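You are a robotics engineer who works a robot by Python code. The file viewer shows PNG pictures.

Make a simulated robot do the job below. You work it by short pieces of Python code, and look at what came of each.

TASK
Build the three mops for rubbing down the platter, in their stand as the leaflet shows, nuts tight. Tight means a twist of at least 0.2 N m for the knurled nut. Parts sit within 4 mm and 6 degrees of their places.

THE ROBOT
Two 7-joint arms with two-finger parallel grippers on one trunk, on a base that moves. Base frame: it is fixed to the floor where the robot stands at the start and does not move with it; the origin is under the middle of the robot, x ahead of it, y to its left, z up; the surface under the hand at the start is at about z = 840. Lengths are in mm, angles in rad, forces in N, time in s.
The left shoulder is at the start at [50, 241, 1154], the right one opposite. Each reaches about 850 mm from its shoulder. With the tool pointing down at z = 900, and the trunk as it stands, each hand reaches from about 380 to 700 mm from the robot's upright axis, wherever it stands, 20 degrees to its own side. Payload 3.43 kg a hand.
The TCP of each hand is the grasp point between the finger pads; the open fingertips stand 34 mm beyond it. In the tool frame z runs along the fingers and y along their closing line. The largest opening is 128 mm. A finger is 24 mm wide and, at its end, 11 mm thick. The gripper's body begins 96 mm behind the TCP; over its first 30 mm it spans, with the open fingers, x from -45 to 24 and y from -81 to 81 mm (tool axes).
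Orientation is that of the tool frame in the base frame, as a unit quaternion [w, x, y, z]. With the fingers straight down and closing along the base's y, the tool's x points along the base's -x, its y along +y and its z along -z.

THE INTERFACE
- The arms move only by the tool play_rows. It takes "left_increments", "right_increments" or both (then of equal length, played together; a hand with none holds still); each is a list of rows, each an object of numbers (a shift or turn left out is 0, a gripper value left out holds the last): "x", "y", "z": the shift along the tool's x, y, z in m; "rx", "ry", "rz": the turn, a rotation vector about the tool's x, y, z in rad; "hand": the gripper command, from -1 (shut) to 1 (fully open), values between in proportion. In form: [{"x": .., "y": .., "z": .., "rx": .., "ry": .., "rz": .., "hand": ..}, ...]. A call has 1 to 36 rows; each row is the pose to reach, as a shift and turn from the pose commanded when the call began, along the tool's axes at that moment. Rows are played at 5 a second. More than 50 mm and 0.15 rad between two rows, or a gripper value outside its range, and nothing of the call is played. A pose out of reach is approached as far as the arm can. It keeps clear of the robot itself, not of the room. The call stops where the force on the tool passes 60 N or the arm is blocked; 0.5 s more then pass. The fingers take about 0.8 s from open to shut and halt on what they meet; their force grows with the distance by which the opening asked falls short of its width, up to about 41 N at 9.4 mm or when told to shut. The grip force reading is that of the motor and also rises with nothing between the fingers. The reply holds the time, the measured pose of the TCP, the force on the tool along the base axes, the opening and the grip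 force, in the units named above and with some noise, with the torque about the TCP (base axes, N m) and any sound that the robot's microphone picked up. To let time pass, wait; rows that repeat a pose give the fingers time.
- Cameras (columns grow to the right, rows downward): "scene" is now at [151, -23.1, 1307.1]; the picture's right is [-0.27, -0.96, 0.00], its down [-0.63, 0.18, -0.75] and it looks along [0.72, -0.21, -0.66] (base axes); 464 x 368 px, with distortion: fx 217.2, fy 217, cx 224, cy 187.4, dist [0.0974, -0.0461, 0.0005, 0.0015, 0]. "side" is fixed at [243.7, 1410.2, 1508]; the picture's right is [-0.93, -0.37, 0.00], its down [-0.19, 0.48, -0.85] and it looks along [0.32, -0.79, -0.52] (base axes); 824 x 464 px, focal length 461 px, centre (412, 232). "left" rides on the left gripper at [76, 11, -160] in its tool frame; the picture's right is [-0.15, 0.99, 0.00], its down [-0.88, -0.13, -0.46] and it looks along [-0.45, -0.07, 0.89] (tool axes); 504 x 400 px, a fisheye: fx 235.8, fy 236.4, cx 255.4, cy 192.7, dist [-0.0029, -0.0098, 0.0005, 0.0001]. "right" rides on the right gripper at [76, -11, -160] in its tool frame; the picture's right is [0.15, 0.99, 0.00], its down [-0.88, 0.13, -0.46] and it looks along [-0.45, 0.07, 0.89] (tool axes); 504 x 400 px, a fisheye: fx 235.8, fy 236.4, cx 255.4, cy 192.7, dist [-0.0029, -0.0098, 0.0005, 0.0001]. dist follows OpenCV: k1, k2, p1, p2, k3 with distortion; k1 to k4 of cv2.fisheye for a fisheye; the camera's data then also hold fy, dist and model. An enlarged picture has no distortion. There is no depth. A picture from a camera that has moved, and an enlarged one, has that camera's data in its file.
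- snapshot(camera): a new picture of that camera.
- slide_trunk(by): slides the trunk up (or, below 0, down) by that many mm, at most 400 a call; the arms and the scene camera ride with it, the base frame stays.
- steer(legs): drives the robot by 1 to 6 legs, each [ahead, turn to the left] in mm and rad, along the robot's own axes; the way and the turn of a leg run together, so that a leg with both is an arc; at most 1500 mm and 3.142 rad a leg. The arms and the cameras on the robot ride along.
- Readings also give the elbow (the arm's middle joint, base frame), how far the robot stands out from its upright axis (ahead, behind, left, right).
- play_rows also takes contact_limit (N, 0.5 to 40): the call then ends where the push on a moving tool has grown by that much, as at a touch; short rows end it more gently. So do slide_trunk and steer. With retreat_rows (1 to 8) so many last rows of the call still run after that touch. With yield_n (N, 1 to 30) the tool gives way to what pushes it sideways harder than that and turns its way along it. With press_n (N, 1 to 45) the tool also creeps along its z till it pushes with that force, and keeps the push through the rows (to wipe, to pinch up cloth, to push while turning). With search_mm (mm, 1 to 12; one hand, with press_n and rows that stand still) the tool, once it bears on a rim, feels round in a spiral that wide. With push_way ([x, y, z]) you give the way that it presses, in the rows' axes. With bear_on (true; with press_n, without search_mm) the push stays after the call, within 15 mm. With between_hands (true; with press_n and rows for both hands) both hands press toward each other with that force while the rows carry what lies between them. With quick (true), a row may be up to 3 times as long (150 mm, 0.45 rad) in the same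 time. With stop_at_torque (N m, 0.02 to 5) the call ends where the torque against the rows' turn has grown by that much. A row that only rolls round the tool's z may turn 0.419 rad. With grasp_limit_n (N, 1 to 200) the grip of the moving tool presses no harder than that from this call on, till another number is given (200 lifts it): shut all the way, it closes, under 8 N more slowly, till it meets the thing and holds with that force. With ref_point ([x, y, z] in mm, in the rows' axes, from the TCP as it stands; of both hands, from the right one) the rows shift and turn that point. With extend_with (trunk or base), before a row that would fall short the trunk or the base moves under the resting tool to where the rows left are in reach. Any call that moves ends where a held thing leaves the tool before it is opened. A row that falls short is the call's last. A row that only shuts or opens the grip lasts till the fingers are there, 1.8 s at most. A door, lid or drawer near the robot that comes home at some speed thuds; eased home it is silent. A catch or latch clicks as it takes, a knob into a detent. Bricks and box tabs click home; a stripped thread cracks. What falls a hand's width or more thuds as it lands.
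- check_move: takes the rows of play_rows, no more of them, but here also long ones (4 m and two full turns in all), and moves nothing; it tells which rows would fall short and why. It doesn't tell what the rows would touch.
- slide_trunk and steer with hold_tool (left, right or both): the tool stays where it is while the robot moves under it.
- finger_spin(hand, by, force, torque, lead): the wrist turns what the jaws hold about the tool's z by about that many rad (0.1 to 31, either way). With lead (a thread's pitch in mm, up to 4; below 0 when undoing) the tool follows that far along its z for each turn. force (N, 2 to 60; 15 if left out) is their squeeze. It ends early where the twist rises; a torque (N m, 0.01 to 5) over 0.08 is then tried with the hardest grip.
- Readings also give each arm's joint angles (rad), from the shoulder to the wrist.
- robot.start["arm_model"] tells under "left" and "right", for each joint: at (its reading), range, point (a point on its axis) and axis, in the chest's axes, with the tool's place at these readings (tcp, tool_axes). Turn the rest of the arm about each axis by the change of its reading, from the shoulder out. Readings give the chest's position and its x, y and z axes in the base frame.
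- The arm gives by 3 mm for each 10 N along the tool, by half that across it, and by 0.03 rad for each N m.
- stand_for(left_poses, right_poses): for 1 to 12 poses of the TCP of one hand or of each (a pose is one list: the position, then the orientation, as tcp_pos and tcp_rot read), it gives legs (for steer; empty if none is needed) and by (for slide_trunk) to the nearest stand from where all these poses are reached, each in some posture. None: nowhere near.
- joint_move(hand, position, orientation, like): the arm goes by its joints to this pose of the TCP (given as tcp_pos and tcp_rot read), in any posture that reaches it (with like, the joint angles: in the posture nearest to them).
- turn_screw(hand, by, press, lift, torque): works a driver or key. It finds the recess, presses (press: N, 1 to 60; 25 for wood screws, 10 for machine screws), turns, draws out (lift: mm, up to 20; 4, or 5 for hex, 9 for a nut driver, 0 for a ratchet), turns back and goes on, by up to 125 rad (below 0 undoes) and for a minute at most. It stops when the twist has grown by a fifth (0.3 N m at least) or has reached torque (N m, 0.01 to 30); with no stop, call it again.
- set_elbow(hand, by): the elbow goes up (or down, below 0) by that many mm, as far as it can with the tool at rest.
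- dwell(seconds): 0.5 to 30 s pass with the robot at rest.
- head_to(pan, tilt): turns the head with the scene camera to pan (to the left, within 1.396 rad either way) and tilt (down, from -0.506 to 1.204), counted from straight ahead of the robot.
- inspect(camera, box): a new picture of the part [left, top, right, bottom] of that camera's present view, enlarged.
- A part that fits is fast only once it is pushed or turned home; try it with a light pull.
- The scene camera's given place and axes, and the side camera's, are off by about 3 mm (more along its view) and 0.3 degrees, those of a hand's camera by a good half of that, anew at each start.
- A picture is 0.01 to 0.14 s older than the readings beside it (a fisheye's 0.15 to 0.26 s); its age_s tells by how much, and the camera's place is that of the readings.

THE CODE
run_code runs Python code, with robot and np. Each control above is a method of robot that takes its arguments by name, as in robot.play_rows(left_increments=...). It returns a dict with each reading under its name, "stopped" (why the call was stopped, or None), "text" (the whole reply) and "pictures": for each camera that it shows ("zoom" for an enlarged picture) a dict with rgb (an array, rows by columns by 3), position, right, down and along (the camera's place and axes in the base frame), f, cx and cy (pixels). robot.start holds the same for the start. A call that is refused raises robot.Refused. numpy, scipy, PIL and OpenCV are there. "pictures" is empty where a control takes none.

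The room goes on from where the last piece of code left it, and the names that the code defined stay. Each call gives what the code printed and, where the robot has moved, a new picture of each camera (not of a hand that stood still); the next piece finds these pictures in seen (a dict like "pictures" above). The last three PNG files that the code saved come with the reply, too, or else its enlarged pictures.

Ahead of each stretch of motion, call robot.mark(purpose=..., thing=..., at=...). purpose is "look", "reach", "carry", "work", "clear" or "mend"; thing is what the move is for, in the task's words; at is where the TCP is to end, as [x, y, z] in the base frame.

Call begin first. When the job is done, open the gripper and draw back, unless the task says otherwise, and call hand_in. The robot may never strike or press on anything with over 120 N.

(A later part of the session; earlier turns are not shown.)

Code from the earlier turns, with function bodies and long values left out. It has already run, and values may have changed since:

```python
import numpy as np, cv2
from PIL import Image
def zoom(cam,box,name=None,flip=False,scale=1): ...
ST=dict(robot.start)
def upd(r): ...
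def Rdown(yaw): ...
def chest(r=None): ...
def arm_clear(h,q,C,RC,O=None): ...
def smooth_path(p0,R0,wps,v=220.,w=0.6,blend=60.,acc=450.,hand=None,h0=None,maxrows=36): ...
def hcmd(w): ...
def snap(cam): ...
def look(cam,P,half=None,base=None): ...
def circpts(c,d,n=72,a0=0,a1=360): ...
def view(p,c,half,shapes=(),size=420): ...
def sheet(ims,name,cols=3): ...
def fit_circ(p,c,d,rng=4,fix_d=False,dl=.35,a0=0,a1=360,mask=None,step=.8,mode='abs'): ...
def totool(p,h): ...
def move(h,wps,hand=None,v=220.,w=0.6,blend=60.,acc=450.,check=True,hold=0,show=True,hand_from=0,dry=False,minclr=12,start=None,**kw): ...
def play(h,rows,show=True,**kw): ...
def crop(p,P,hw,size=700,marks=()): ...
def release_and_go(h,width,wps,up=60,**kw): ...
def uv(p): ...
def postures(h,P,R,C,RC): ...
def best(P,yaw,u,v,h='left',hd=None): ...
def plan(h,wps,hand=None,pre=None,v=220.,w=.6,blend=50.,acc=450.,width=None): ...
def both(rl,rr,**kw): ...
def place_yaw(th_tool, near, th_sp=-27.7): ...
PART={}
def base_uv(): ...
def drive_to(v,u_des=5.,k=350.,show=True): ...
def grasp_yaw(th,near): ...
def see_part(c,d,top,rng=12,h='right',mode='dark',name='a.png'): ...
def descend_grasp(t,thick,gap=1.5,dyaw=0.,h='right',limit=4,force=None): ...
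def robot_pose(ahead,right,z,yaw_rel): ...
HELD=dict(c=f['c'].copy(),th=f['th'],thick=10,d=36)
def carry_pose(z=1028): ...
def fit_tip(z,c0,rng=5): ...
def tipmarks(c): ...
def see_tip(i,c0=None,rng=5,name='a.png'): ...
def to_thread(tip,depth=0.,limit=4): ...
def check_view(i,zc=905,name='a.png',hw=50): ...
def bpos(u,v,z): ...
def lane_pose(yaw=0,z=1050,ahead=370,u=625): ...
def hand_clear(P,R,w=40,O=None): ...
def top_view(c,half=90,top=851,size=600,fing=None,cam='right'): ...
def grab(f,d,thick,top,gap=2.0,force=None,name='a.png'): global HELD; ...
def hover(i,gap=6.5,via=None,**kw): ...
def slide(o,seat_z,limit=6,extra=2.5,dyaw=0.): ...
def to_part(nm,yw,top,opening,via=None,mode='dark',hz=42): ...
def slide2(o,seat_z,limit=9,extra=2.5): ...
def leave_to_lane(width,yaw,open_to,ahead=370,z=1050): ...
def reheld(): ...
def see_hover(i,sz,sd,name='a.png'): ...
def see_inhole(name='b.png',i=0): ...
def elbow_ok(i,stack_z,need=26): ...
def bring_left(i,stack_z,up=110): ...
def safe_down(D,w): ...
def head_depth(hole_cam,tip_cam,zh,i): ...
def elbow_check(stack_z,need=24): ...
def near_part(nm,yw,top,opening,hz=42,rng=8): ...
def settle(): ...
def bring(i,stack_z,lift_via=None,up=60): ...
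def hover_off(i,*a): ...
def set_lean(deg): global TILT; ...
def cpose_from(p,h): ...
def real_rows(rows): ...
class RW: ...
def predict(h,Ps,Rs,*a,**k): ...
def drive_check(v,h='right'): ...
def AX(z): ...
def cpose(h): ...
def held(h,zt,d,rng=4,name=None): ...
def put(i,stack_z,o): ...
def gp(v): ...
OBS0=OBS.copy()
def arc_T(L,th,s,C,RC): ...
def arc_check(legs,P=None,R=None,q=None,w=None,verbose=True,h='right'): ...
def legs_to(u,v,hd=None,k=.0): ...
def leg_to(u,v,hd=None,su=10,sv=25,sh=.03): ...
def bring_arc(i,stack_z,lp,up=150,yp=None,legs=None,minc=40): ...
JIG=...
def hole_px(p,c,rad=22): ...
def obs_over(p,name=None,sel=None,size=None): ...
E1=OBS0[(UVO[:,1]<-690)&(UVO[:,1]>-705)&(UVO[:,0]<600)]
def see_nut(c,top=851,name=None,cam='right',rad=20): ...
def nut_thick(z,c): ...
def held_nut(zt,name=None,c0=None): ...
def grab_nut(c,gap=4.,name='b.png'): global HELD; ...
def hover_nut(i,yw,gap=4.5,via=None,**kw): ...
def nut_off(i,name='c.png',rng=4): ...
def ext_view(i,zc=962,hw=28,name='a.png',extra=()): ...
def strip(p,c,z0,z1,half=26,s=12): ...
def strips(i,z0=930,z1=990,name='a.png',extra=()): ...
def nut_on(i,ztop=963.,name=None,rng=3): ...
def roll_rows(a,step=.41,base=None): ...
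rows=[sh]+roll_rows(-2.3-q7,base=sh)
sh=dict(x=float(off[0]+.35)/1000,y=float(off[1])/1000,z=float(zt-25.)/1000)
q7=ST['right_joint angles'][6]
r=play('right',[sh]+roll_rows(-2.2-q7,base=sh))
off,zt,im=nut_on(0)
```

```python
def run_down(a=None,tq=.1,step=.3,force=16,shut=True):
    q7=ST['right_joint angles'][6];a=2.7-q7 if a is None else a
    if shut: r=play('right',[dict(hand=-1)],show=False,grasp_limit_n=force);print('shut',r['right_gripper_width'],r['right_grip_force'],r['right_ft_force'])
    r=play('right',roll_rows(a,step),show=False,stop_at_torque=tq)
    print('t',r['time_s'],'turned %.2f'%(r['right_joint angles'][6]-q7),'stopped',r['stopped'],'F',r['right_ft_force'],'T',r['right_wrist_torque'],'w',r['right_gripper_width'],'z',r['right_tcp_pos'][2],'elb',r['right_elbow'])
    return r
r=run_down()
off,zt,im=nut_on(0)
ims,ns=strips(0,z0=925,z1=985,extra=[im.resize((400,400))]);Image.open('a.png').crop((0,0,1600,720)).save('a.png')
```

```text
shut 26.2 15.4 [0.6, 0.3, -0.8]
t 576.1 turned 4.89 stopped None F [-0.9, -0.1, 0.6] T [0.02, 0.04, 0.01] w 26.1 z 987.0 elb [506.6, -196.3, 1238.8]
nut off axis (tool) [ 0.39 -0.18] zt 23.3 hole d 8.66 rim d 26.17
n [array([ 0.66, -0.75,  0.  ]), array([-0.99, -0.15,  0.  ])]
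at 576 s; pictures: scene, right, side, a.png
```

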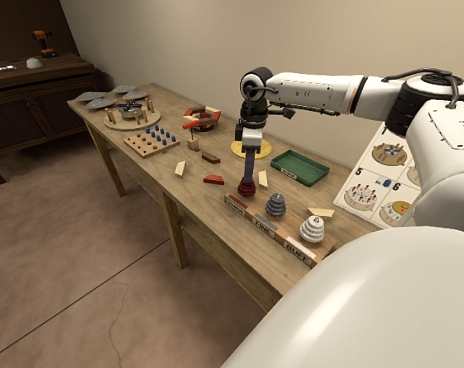

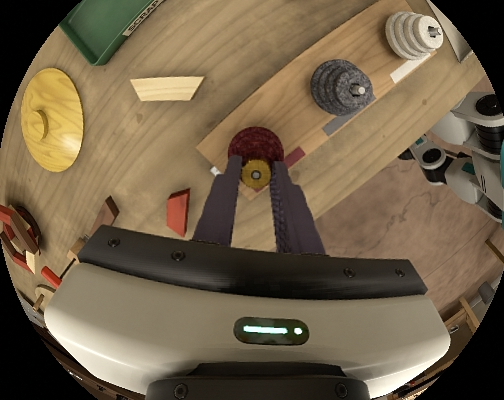

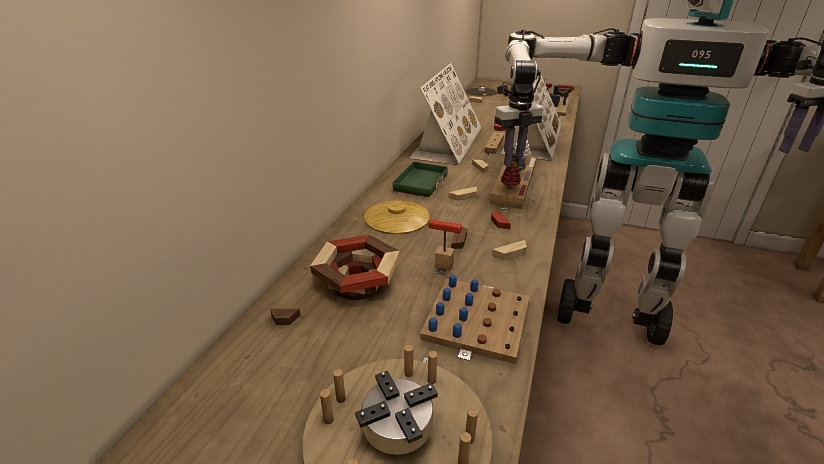

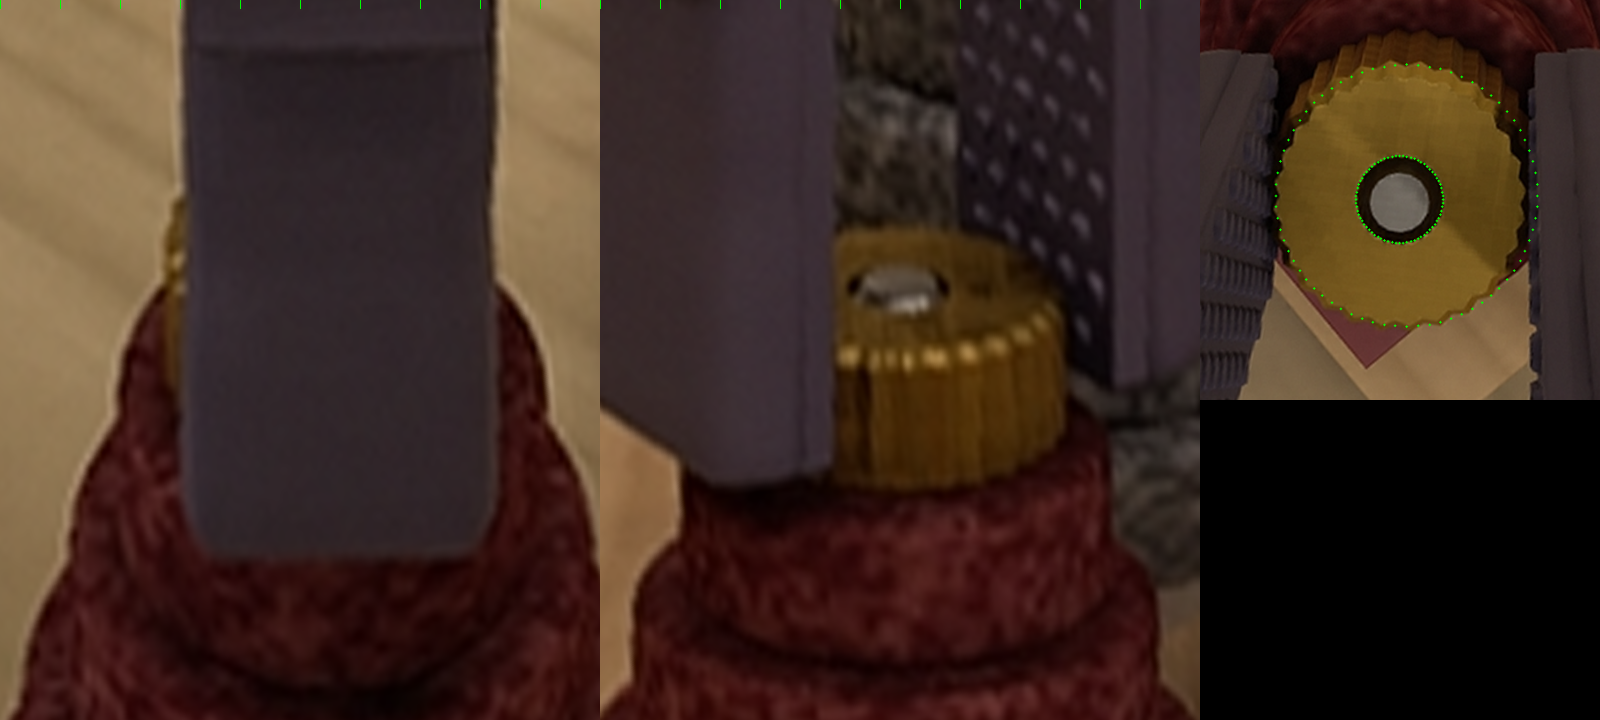

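```python
def regrip(dz=0.,to=-2.3,force=16,dxy=(0,0)):
    q7=ST['right_joint angles'][6];sh=dict(x=dxy[0]/1000,y=dxy[1]/1000,z=dz/1000)
    rows=[dict(hand=hcmd(36)),dict(sh)]+roll_rows(to-q7,base=sh) if (dz or any(dxy)) else [dict(hand=hcmd(36))]+roll_rows(to-q7)
    rows.append(dict(rows[-1],hand=-1))
    r=play('right',rows,show=False,grasp_limit_n=force)
    print('regrip',r['stopped'],'w',r['right_gripper_width'],'gf',r['right_grip_force'],'F',r['right_ft_force'],'T',r['right_wrist_torque'],'z',r['right_tcp_pos'][2]);return r
for k in range(2):
    regrip();r=run_down(shut=False)
    if r['stopped']: break
off,zt,im=nut_on(0,961)
ims,ns=strips(0,z0=925,z1=985,extra=[im.resize((400,400))]);Image.open('a.png').crop((0,0,1600,720)).save('a.png')
```

```text
regrip None w 26.2 gf 15.2 F [-0.5, -0.1, 2.8] T [-0.01, -0.05, 0.05] z 987.7
t 584.8 turned 3.13 stopped stopped in row 12 (right hand): the torque grew by the amount asked; the commanded pose is now the measured one F [-0.8, 0.7, -0.4] T [0.06, -0.02, 0.0] w 26.2 z 988.7 elb [507.7, -193.9, 1235.6]
nut off axis (tool) [ 0.06 -0.06] zt 26.3 hole d 8.84 rim d 25.52
n [array([ 0.66, -0.75,  0.  ]), array([-0.99, -0.15,  0.  ])]
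at 585 s; pictures: scene, right, side, a.png
```

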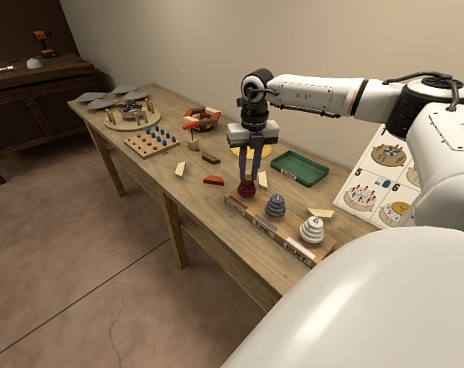

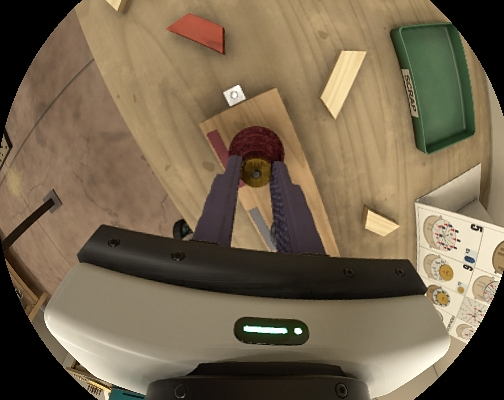

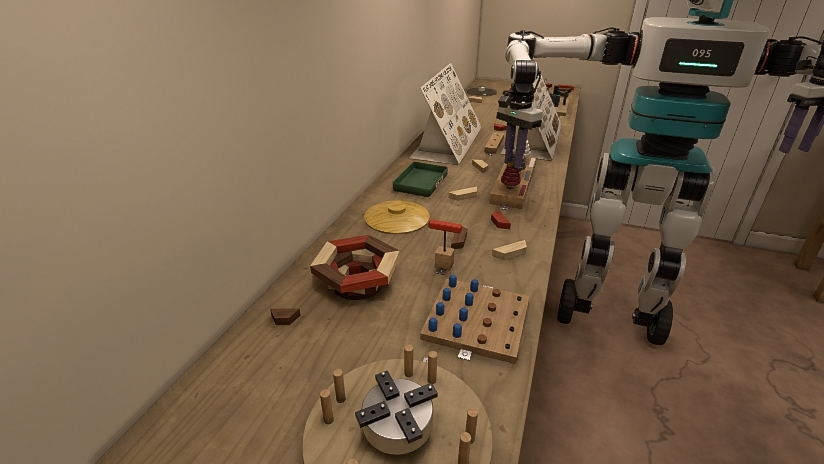

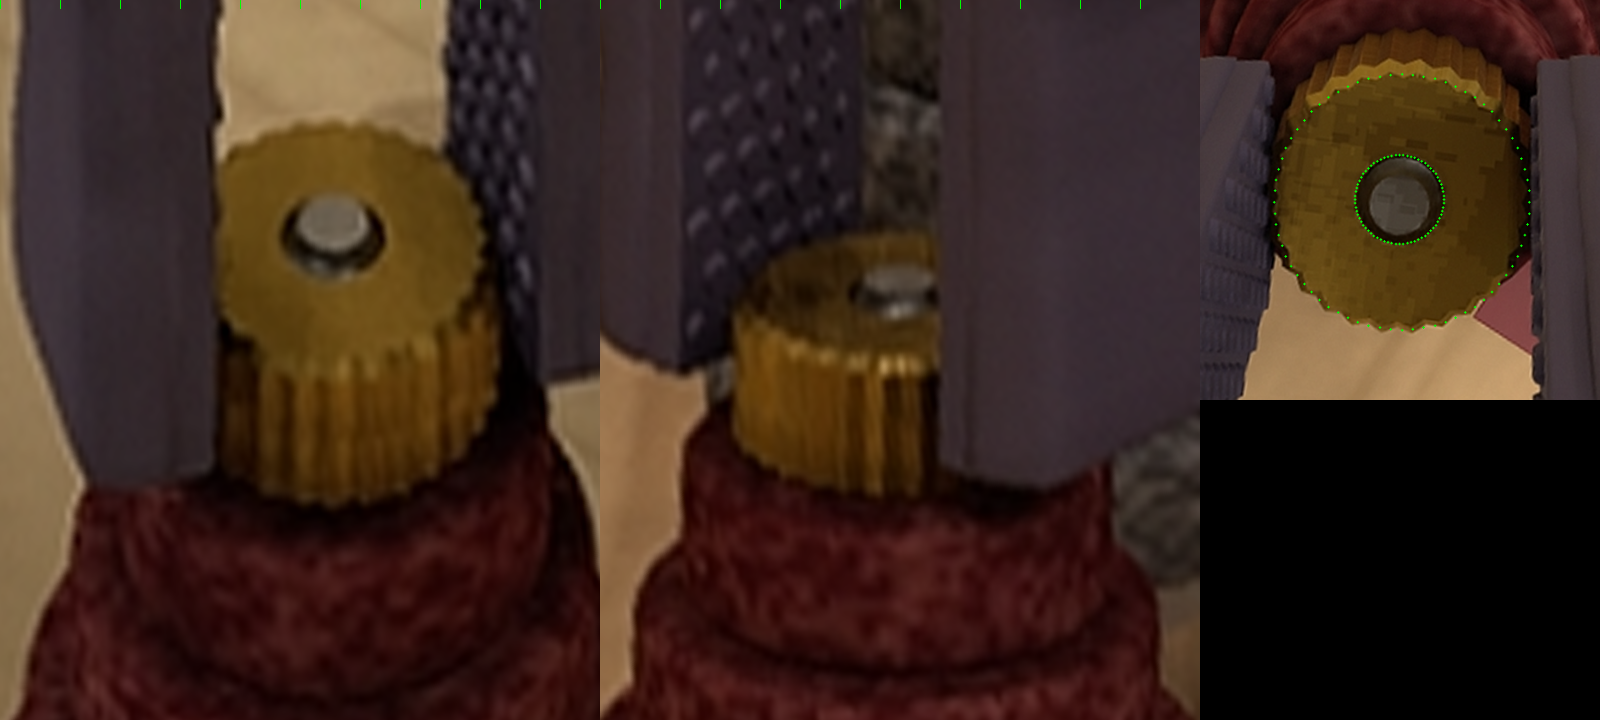

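```python
def tighten(tq=.32,a=1.2,step=.04):
    q7=ST['right_joint angles'][6];a=min(a,2.8-q7)
    zb=zoom('right',[225,142,285,202]);c=np.array([444.1+4.58*CUR,96.6-114.9*CUR,935]);sb=look('scene',c,half=40)
    r=play('right',[dict(hand=-1)],show=False,grasp_limit_n=200);print('gf',r['right_grip_force'],r['right_gripper_width'],r['right_wrist_torque'])
    r=play('right',roll_rows(a,step)[:36],show=False,stop_at_torque=tq)
    print('t',r['time_s'],'turned %.3f'%(r['right_joint angles'][6]-q7),'stopped',r['stopped'],'F',r['right_ft_force'],'T',r['right_wrist_torque'],'w',r['right_gripper_width'],'z',r['right_tcp_pos'][2])
    print([l for l in r['text'].split('\n') if 'sound' in l or 'heard' in l or 'crack' in l or 'click' in l])
    za=zoom('right',[225,142,285,202]);sa=look('scene',c,half=40)
    sheet([Image.fromarray(zb['rgb']),Image.fromarray(za['rgb']),crop(sb,c,40,504),crop(sa,c,40,504)],'a.png',2)
    return r
CUR=0
r=tighten()
```

```text
gf 39.5 26.0 [0.04, 0.04, 0.01]
t 592.4 turned 1.189 stopped None F [-0.1, -0.5, -2.7] T [-0.01, -0.03, 0.19] w 26.0 z 992.3
[]
at 592 s; pictures: scene, right, side, a.png
```

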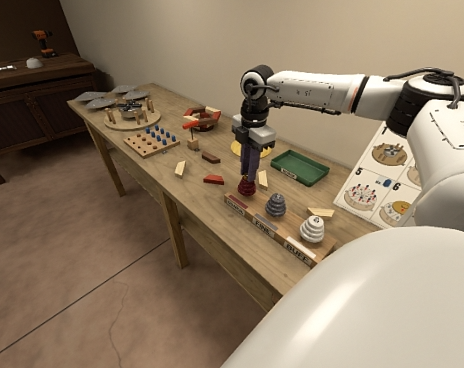

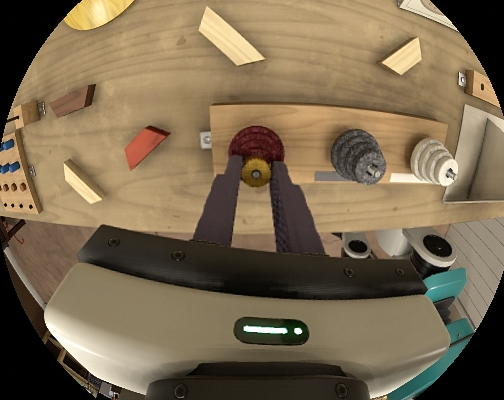

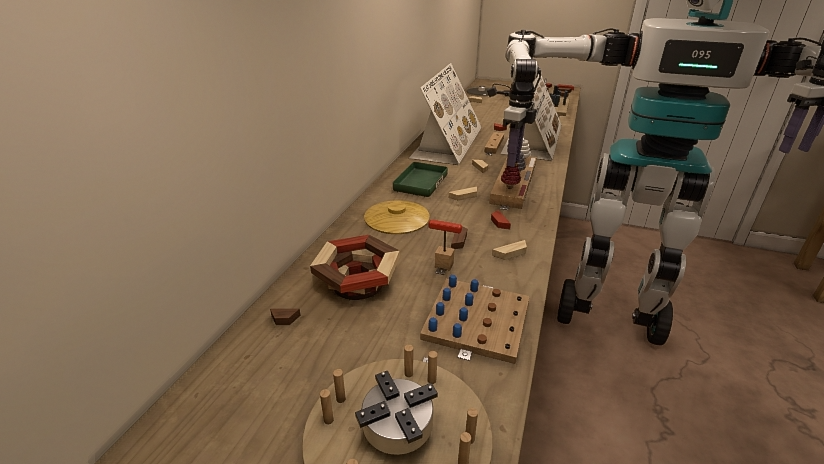

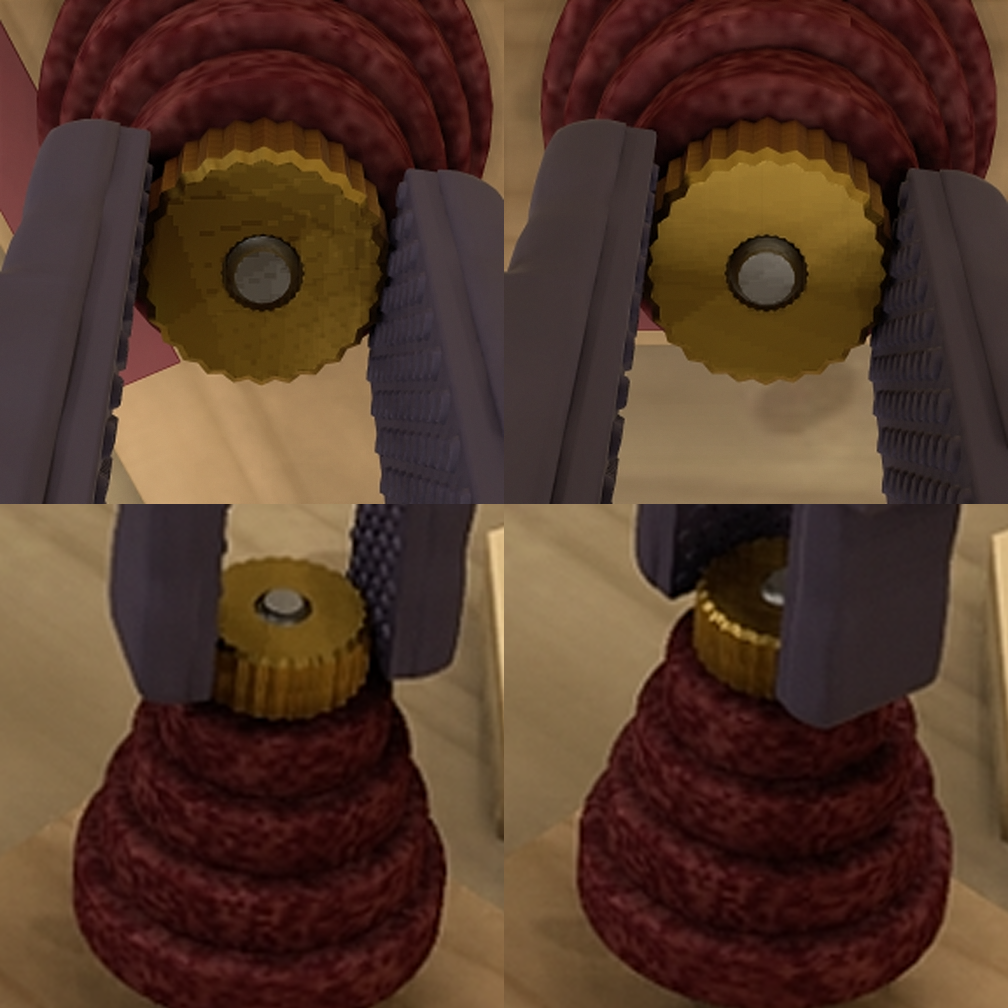

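```python
print(ST['chest position'],ST['right_joint angles'])
r=play('right',[dict(z=k/1000) for k in(1.5,3,4.5,6,7)],contact_limit=6)
print(cpose('right')[0])
ims,ns=strips(0,z0=925,z1=985)
```

```text
[-9.9, -391.6, 1229.9] [1.651, 1.211, -1.682, 1.466, -1.539, 1.529, 2.018]
t 593.8 stopped: stopped in row 5 (right hand): the force on the tool changed by as much as was asked; the commanded pose now lies on the row's line, as far along as the tool got
  right [440.9 100.4 992.2] yaw -9.2 z-axis [-0.09  0.35] w 26.0 gf 39.3 F [1.4, -0.4, 1.1] T [-0.02, -0.03, 0.09] 
     q [1.648, 1.211, -1.679, 1.464, -1.541, 1.529, 2.019] elb [505.9, -195.6, 1236.2]
  base [-10.9, -393.9, 1.603] chest [-10.0, -391.9, 1229.9] out [542.0, 280.0, 574.0, 581.0]
  TEXT: ["right joints allow a turn about the tool's z of: [0.873, -4.887]", "stopped in row 5 (right hand): the force on the tool changed by as much as was asked; the commanded pose now lies on the row's line, as far along as the tool got"]
[442.   100.37 990.78]
n [array([ 0.66, -0.75,  0.  ]), array([-0.99, -0.15,  0.  ])]
at 594 s; pictures: scene, side, a.png
```

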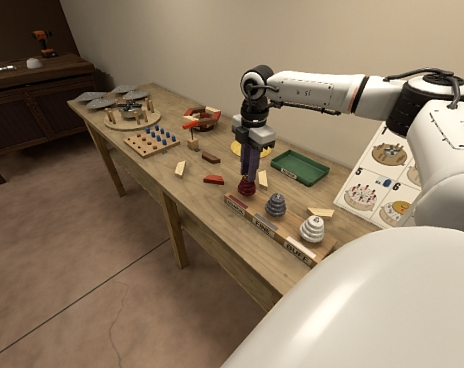

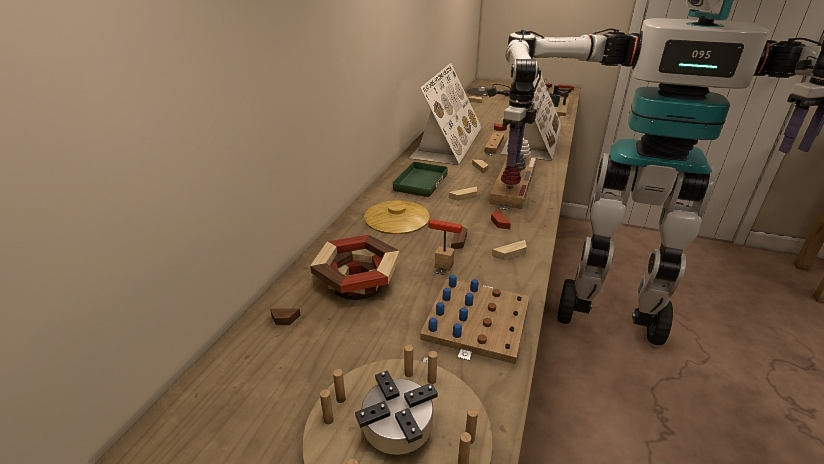

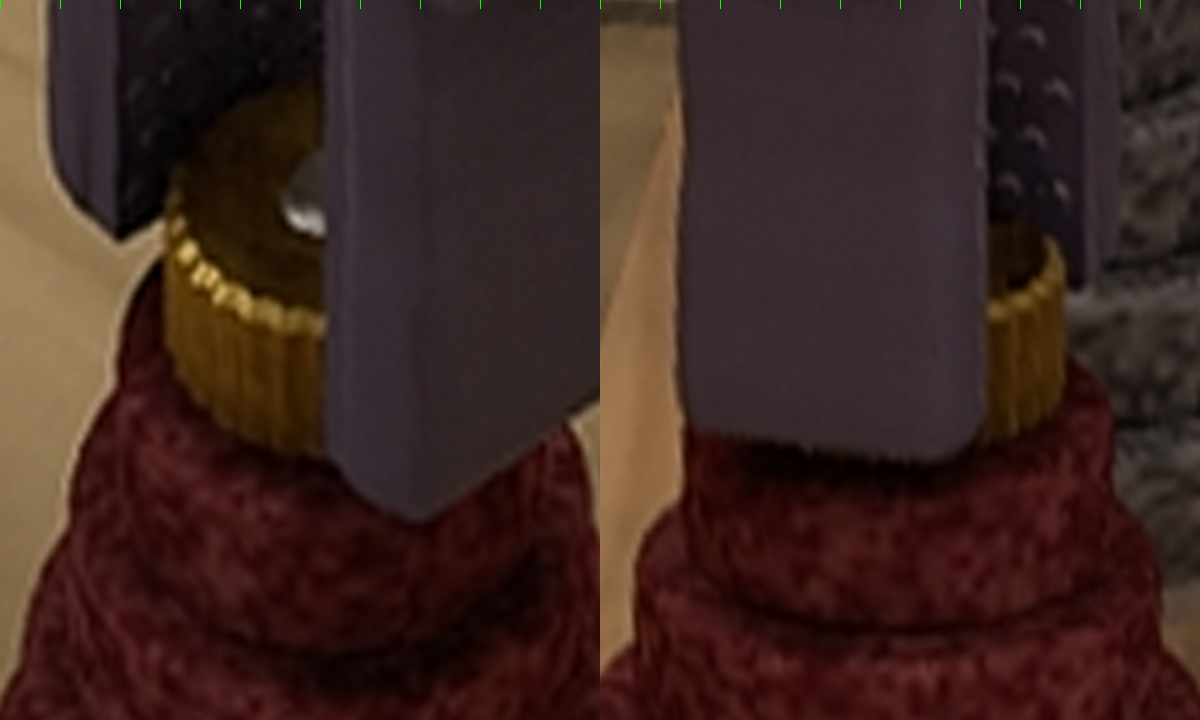

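```python
q7=ST['right_joint angles'][6];sh=dict(z=.0035)
r=play('right',[dict(hand=hcmd(36)),sh]+roll_rows(-0.6-q7,base=sh));settle()
off,zt,im=nut_on(0,961);print(cpose('right')[0])
ims,ns=strips(0,z0=925,z1=985,extra=[im.resize((400,400))]);Image.open('a.png').crop((0,0,1600,720)).save('a.png')
```

```text
t 596.4 stopped: None
  right [441.5  99.7 987.3] yaw 140.6 z-axis [-0.1  0.4] w 35.9 gf 0.1 F [0.3, -0.1, 0.2] T [-0.05, 0.0, -0.02] 
     q [1.588, 1.213, -1.614, 1.468, -1.564, 1.536, -0.597] elb [507.7, -194.4, 1229.3]
  base [-10.9, -393.9, 1.603] chest [-10.6, -391.4, 1230.7] out [538.0, 280.0, 574.0, 580.0]
  TEXT: ["right joints allow a turn about the tool's z of: [3.491, -2.269]"]
nut off axis (tool) [-0.06 -0.  ] zt 25.7 hole d 8.76 rim d 25.54
[441.19  99.07 986.74]
n [array([ 0.66, -0.75,  0.  ]), array([-0.99, -0.15,  0.  ])]
at 597 s; pictures: scene, right, side, a.png
```

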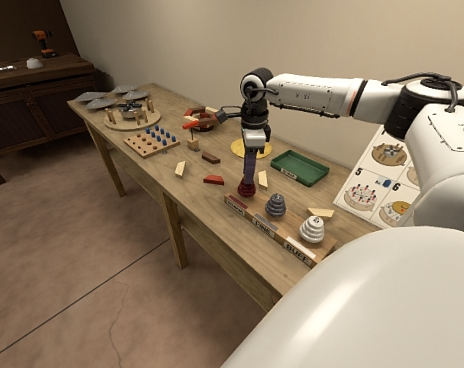

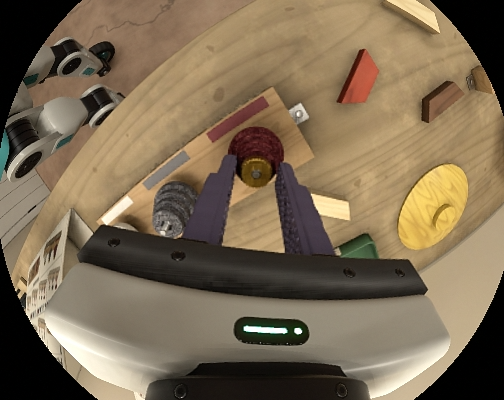

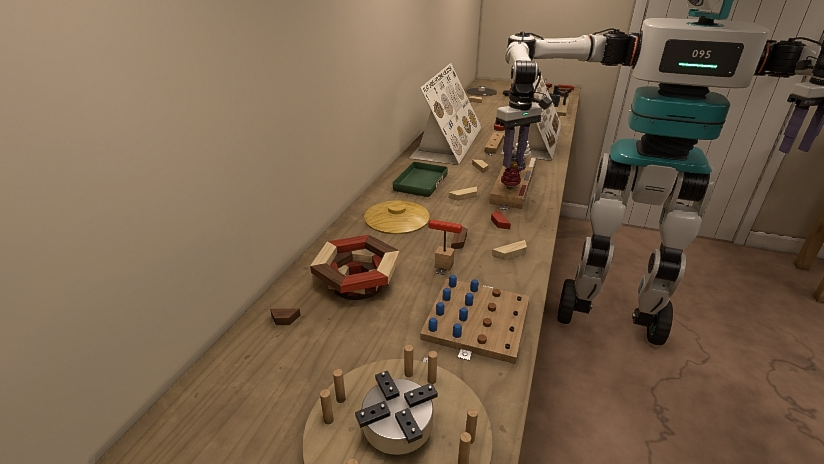

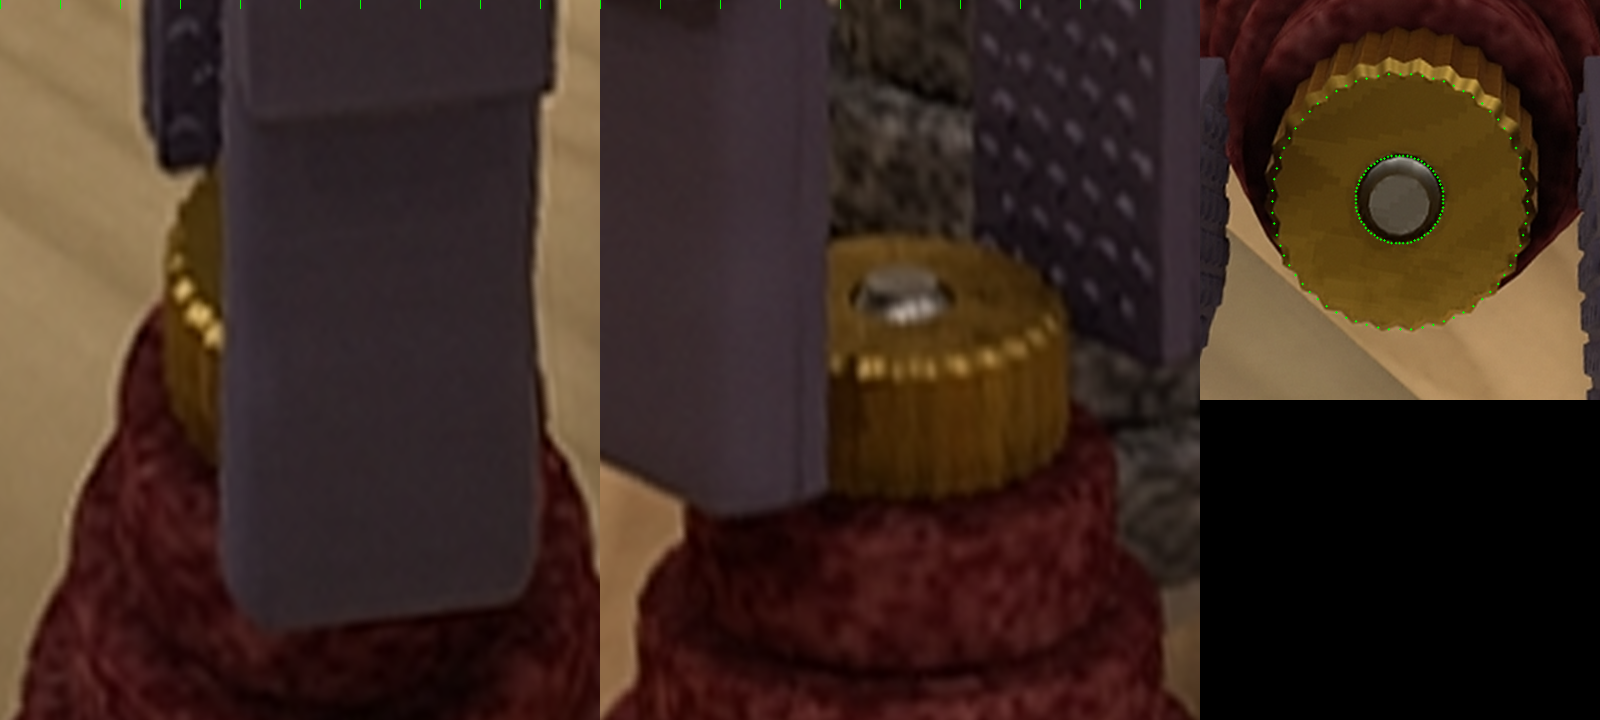

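```python
def tighten(tq=.32,a=2.4,step=.07,press=5,shut=True):
    q7=ST['right_joint angles'][6];a=min(a,2.8-q7)
    zb=zoom('right',[225,142,285,202]);c=np.array([444.1+4.58*CUR,96.6-114.9*CUR,930]);sb=look('side',c)
    if shut: r=play('right',[dict(hand=-1)],show=False,grasp_limit_n=200);print('gf',r['right_grip_force'],r['right_gripper_width'],r['right_wrist_torque'],r['right_ft_force'])
    r=play('right',roll_rows(a,step)[:36],show=False,stop_at_torque=tq,press_n=press)
    print('t',r['time_s'],'turned %.3f'%(r['right_joint angles'][6]-q7),'stopped',r['stopped'],'F',r['right_ft_force'],'T',r['right_wrist_torque'],'w',r['right_gripper_width'],'z',cpose('right')[0][2])
    print([l for l in r['text'].split('\n') if not any(l.startswith(k) for k in('time_s','left_','right_','trunk travel','robot x','stands out','chest','head pan'))])
    za=zoom('right',[225,142,285,202]);sa=look('side',c)
    sheet([Image.fromarray(zb['rgb']),Image.fromarray(za['rgb']),crop(sb,c,42,504),crop(sa,c,42,504)],'a.png',2)
    return r
r=tighten()
```

```text
gf 40.7 25.9 [0.02, 0.0, 0.0] [-0.3, -0.3, -0.8]
t 603.5 turned 1.138 stopped stopped in row 19 (right hand): the torque grew by the amount asked; the commanded pose is now the measured one F [0.5, -0.2, 0.0] T [0.03, 0.01, 0.18] w 24.9 z 985.2964844471073
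["right joints allow a turn about the tool's z of: [2.443, -3.491]", 'stopped in row 19 (right hand): the torque grew by the amount asked; the commanded pose is now the measured one']
at 603 s; pictures: scene, right, side, a.png
```

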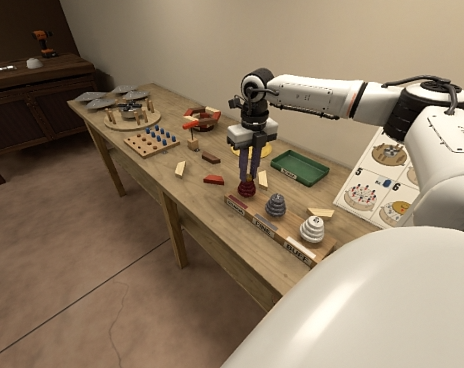

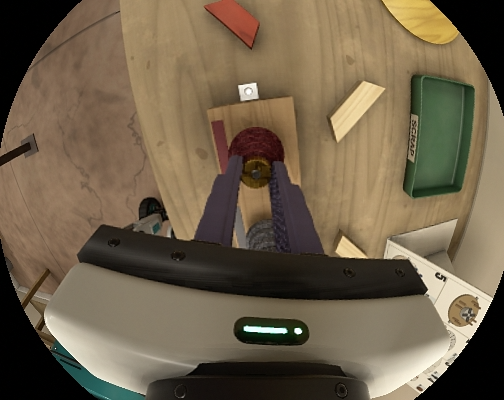

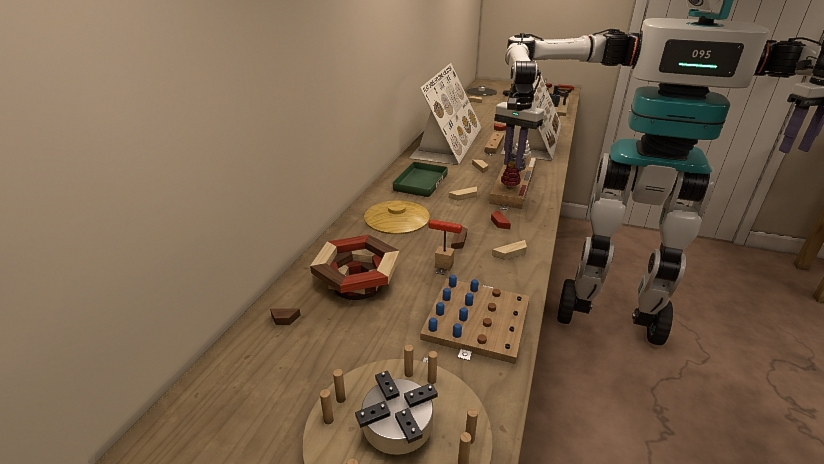

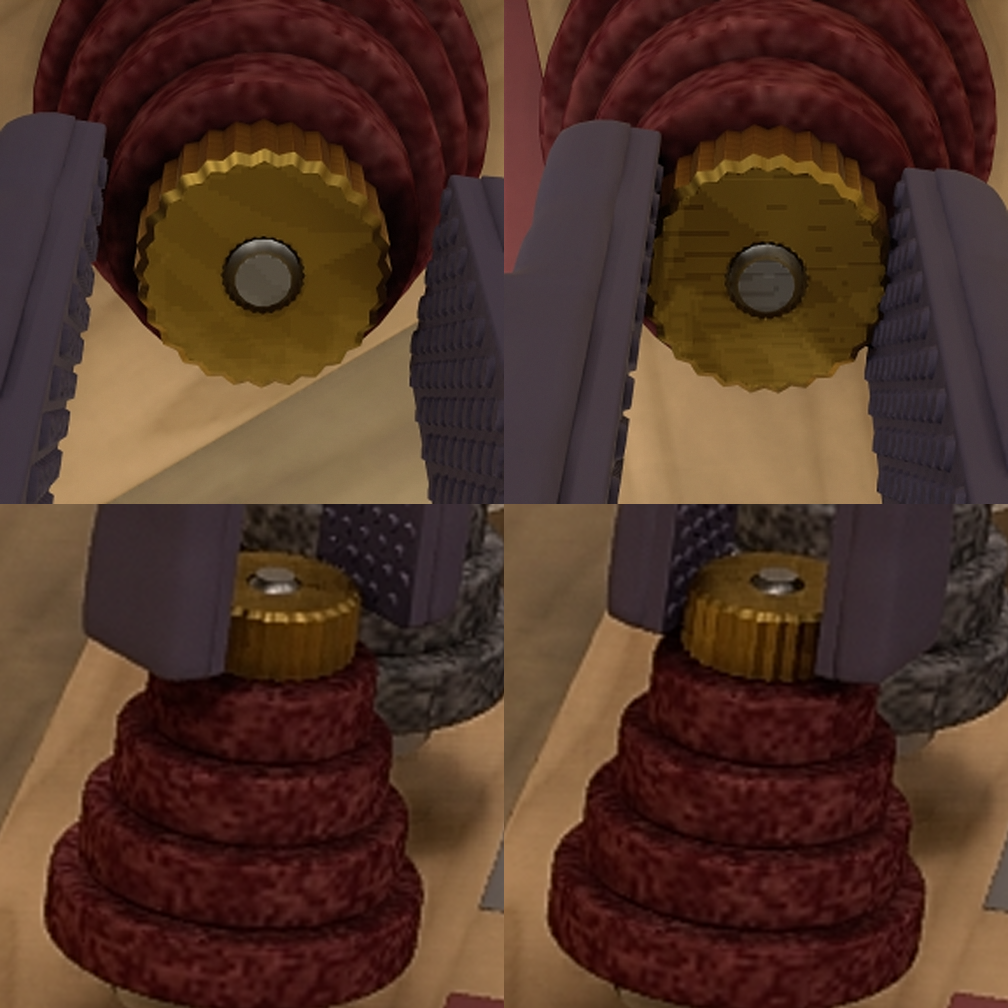

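```python
P0,R0=cpose('right');c=PART['n1']['c'];OJ=np.r_[OBS0,JIG]
for yw in(96,100,104,108,112,-85,-92,-100): print(yw,[int(hand_clear(np.r_[c[:2],z],Rdown(yw),42,OJ)) for z in(875,890,917,950,980,1020,1060)])
for (ah,rt,zz,yr) in[(380,615,1066,115)]:
  lp=robot_pose(ah,rt,zz,yr)
  Ps,Rs,_=smooth_path(P0,R0,[(P0+[0,0,40],R0),lp],220,.6,[18,50],450)
  hc,ac,mg,q=predict('right',Ps,Rs,42)
  for legs in([[-500,-.65]],[[-540,-.55]],[[-480,-.75]],[[-560,-.65]],[[-600,-.5]]):
    print(legs)
    m,C,RC,P,R=arc_check(legs,*lp,q,42)
    G=c+[0,0,24];Rn=Rdown(103)
    Ps,Rs,_=smooth_path(P,R,[(G+[-5,-40,150],Rn),(G+[0,0,40],Rn),(G,Rn)],220,.6,40,450)
    predict('right',Ps,Rs,42,q0=q,C=C,RC=RC);print('    jig',min(hand_clear(p,R,42,JIG) for p,R in zip(Ps,Rs)))
```

```text
96 [17, 21, 29, 27, 27, 30, 44]
100 [17, 21, 23, 22, 22, 25, 42]
104 [17, 21, 18, 16, 16, 21, 39]
108 [17, 17, 12, 11, 11, 18, 37]
112 [15, 12, 7, 6, 6, 18, 36]
-85 [14, 14, 15, 24, 29, 31, 45]
-92 [16, 16, 17, 23, 34, 41, 50]
-100 [15, 17, 20, 23, 32, 49, 55]
pred: rows 10 hand clr 170 arm clr 74 margin 0.22 [ 1.71  1.49 -1.49  1.34 -1.61  1.79 -0.6 ] [ 534. -278. 1238.]
[[-500, -0.65]]
arc: hand clr 55 at [ 595. -742.] arm clr 74 end base [-185. -855.] hd 54.8 hand [ 534. -928.] yaw 80
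pred: rows 11 hand clr 18 arm clr 42 margin 0.22 [ 1.38  1.24 -1.71  1.68 -1.67  1.26 -0.38] [  376. -1031.  1205.]
    jig 61.71493749655475
[[-540, -0.55]]
arc: hand clr 56 at [ 599. -720.] arm clr 74 end base [-173. -903.] hd 60.5 hand [ 550. -904.] yaw 85
pred: rows 11 hand clr 18 arm clr 42 margin 0.22 [ 1.38  1.28 -1.72  1.71 -1.67  1.25 -0.29] [  403. -1035.  1207.]
    jig 61.71493749655475
[[-480, -0.75]]
arc: hand clr 50 at [ 508. -970.] arm clr 74 end base [-200. -826.] hd 49.0 hand [ 508. -970.] yaw 74
pred: rows 11 hand clr 18 arm clr 42 margin 0.23 [ 1.37  1.14 -1.68  1.58 -1.66  1.28 -0.48] [  349. -1025.  1199.]
    jig 44.473787762293924
[[-560, -0.65]]
arc: hand clr 51 at [ 515. -984.] arm clr 74 end base [-204. -911.] hd 54.8 hand [ 515. -984.] yaw 80
pred: rows 11 hand clr 18 arm clr 42 margin 0.23 [ 1.36  1.06 -1.66  1.47 -1.65  1.3  -0.42] [  366. -1032.  1194.]
    jig 43.24365908023425
[[-600, -0.5]]
arc: hand clr 53 at [ 594. -741.] arm clr 74 end base [-176. -965.] hd 63.4 hand [ 546. -930.] yaw 88
pred: rows 11 hand clr 18 arm clr 42 margin 0.22 [ 1.37  1.17 -1.69  1.58 -1.65  1.27 -0.26] [  410. -1038.  1201.]
    jig 61.71493749655475
at 603 s; pictures: none, as the robot has not moved
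```

```python
robot.mark(purpose='clear',thing='first knurled nut',at=[442,99,1030])
release_and_go('right',42,[robot_pose(380,615,1066,118)],up=40,show=False)
cc=np.array([444.1,96.6,925.]);a=look('side',cc);b=look('scene',cc,half=60);sheet([crop(a,cc,55,500),crop(b,cc,55,500)],'b.png')
robot.mark(purpose='reach',thing='second knurled nut',at=[440,-752,875])
legs=[[-520,-.58]]
m,*_=arc_check(legs)
if m<40: raise RuntimeError('arc clearance')
r=upd(robot.steer(legs=legs));print(r['stopped'],base_uv(),cpose('right')[0],r['right_joint angles'],r['right_elbow'])
g,g2,im=see_nut(PART['n1']['c']);print(uv(g['c']))
RV11=snap('right');SC11=snap('scene');zs=look('scene',bpos(420,-700,970),half=170)
sheet([obs_over(RV11,None,E1,756),obs_over(zs,None,E1,756)],'a.png')
```

```text
pred: rows 10 hand clr 171 arm clr 74 margin 0.22 [ 1.71  1.49 -1.49  1.34 -1.61  1.79 -0.65] [ 534. -278. 1238.]
  cpose [ 589.7    10.92 1067.47] yaw 119.78 tilt [ 0.   -0.07]
arc: hand clr 56 at [ 599. -720.] arm clr 73 end base [-175. -881.] hd 58.8 hand [ 547. -902.] yaw 87
None (array([-168.67, -869.4 ]), np.float64(-33.27502740954074)) [ 587.4  -863.91 1067.39] [1.667, 1.487, -1.435, 1.335, -1.623, 1.799, -0.641] [386.7, -1075.0, 1238.5]
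nut hole [ 439.03 -753.33  851.  ] d 8.72 rim [ 439.06 -753.33  851.  ] d 25.07 tool [ 102.17 -154.66  216.12]
[ 408.85 -770.13]
at 610 s; pictures: scene, right, left, side, b.png, a.png
```

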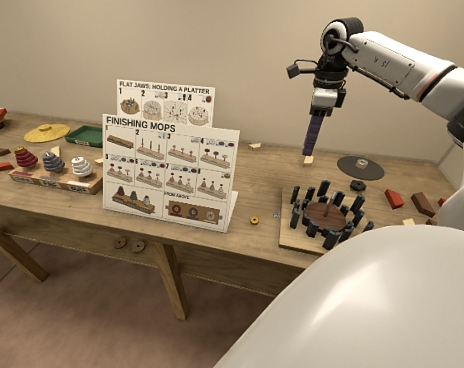

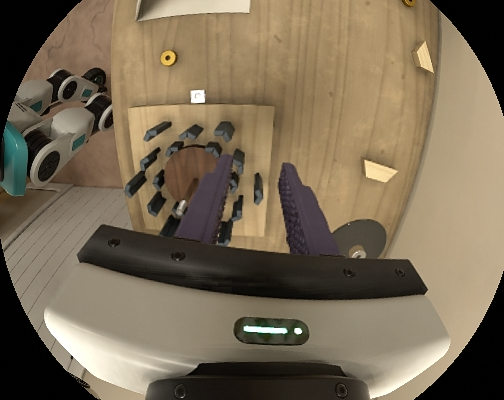

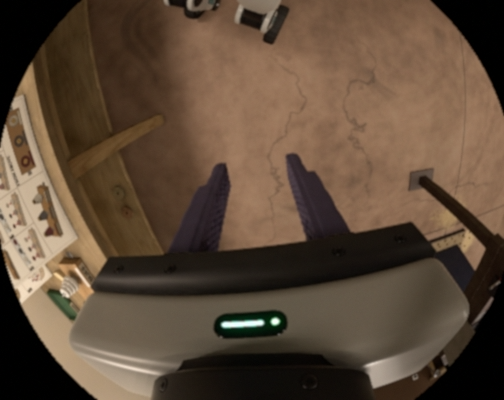

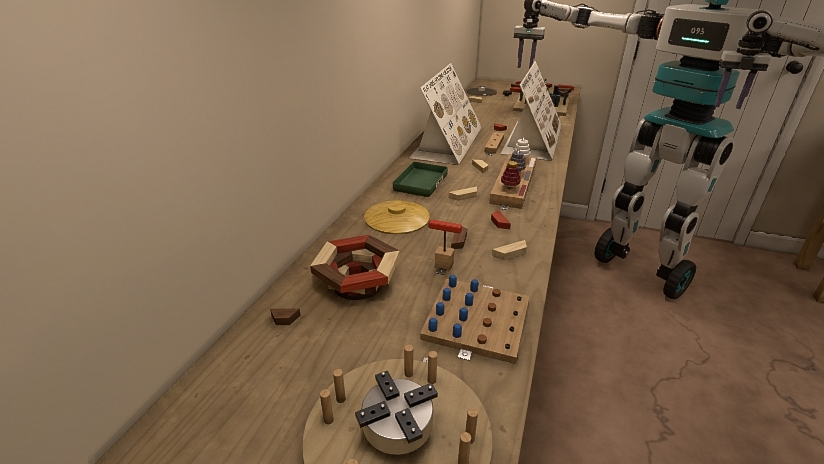

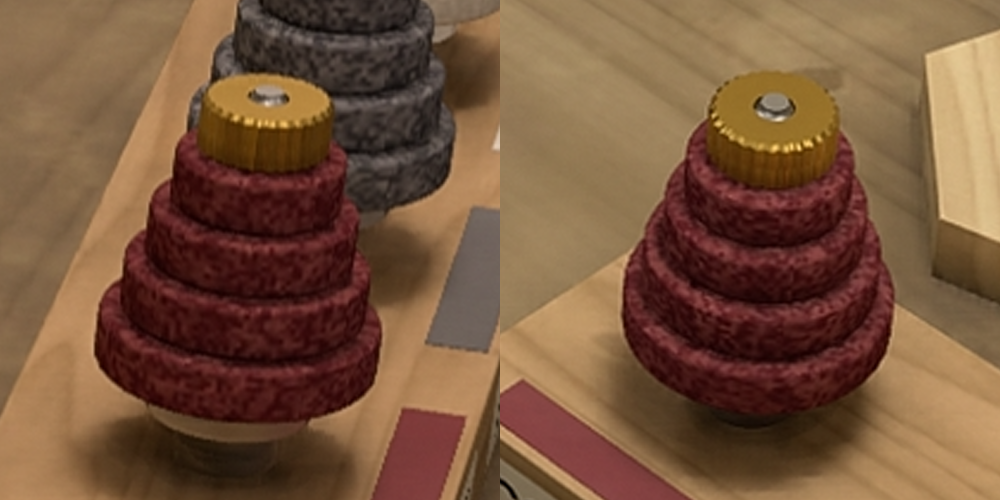

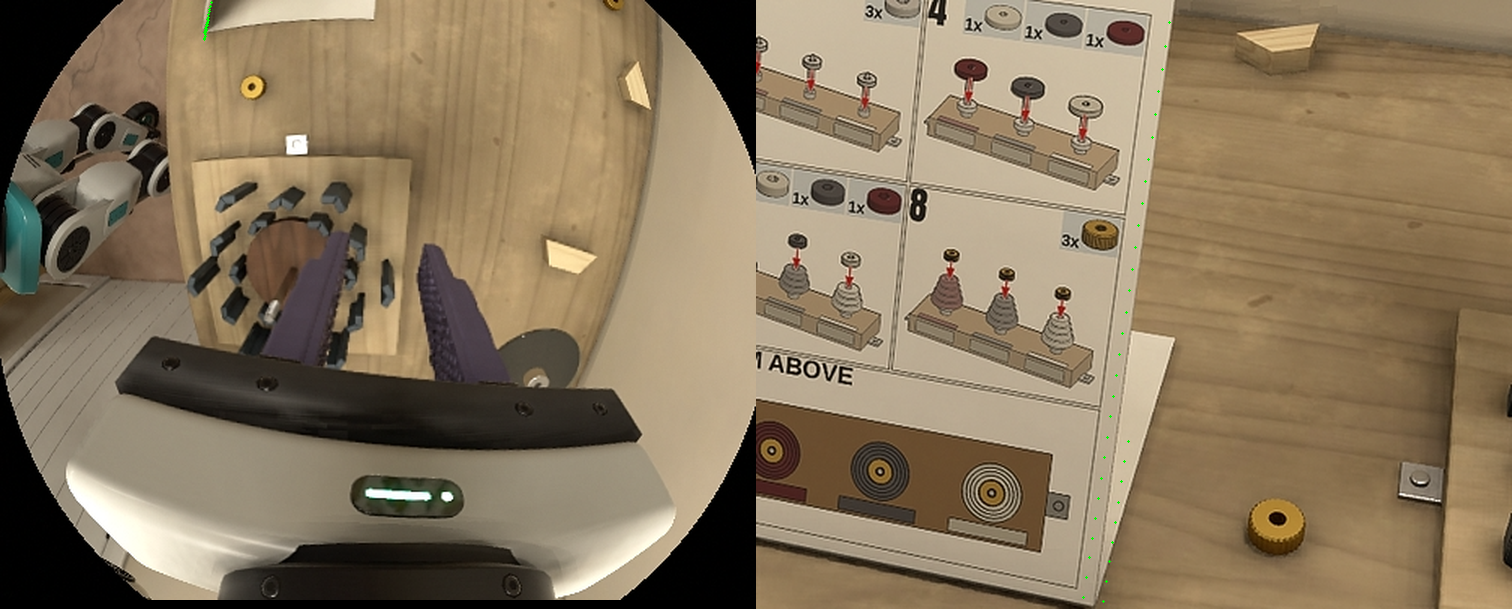

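```python
c=g['c'];Rn=Rdown(97);G=np.r_[c[:2],851+24+36]-Rn@np.r_[AX(60),0]
move('right',[(G+[0,-30,115],Rn),(G+[0,-6,40],Rn),(G,Rn)],blend=40,v=190);settle()
g,g2,im=see_nut(c);safe_down(38,42)
def grab_nut(c,gap=3.,name='b.png'):
    global HELD
    P,R=cpose('right');t=R.T@(c-P)
    r=descend_grasp(t,12,gap=gap,force=200)
    if r['stopped'] or abs(r['right_gripper_width']-25.5)>2: raise RuntimeError('grasp check')
    P,R=cpose('right');g,g2,im=held_nut(P[2]-851,name)
    HELD=dict(c=g['c'].copy(),th=0.,thick=12,d=26)
grab_nut(g['c'])
```

```text
pred: rows 10 hand clr 28 arm clr 59 margin 0.21 [ 1.4   1.37 -1.64  1.83 -1.67  1.35 -0.19] [  396. -1043.  1215.]
t 612.0 stopped: None
  right [ 438.4 -754.4  909.4] yaw 96.8 z-axis [ 0.01 -0.16] w 41.9 gf 0.0 F [0.8, -0.1, 0.0] T [0.02, -0.02, -0.03] 
     q [1.388, 1.374, -1.632, 1.822, -1.667, 1.349, -0.202] elb [393.5, -1042.6, 1214.1]
  base [-134.0, -871.3, 1.03] chest [-135.0, -874.4, 1232.0] out [476.0, 280.0, 574.0, 601.0]
  cpose [ 437.14 -754.35  909.62] yaw 96.88 tilt [-0.21 -0.15] err [ 0.07 -1.69 -1.38]
nut hole [ 438.29 -754.51  851.  ] d 8.75 rim [ 438.31 -754.51  851.  ] d 25.06 tool [ 0.07  1.5  58.94]
down clearance 20 44 margin 0.66
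shift [ 0.97 -0.35] 34.43984220412935
t 615.0 stopped: None
  right [ 438.  -753.9  875. ] yaw 96.9 z-axis [ 0.01 -0.16] w 25.4 gf 41.2 F [0.0, -0.2, 0.3] T [0.01, 0.02, -0.02] 
     q [1.318, 1.342, -1.66, 1.784, -1.703, 1.257, -0.195] elb [397.9, -1036.6, 1207.8]
  base [-134.0, -871.3, 1.03] chest [-135.1, -874.5, 1231.9] out [476.0, 280.0, 574.0, 598.0]
  TEXT: ["right joints allow a turn about the tool's z of: [3.142, -2.793]"]
  cpose [ 435.98 -752.49  874.64]
held nut [-1.26  1.78 23.64] d 8.77 rim [-1.26  1.74] d 25.12 off axis [-0.36  0.08]
at 615 s; pictures: scene, right, side, b.png
```

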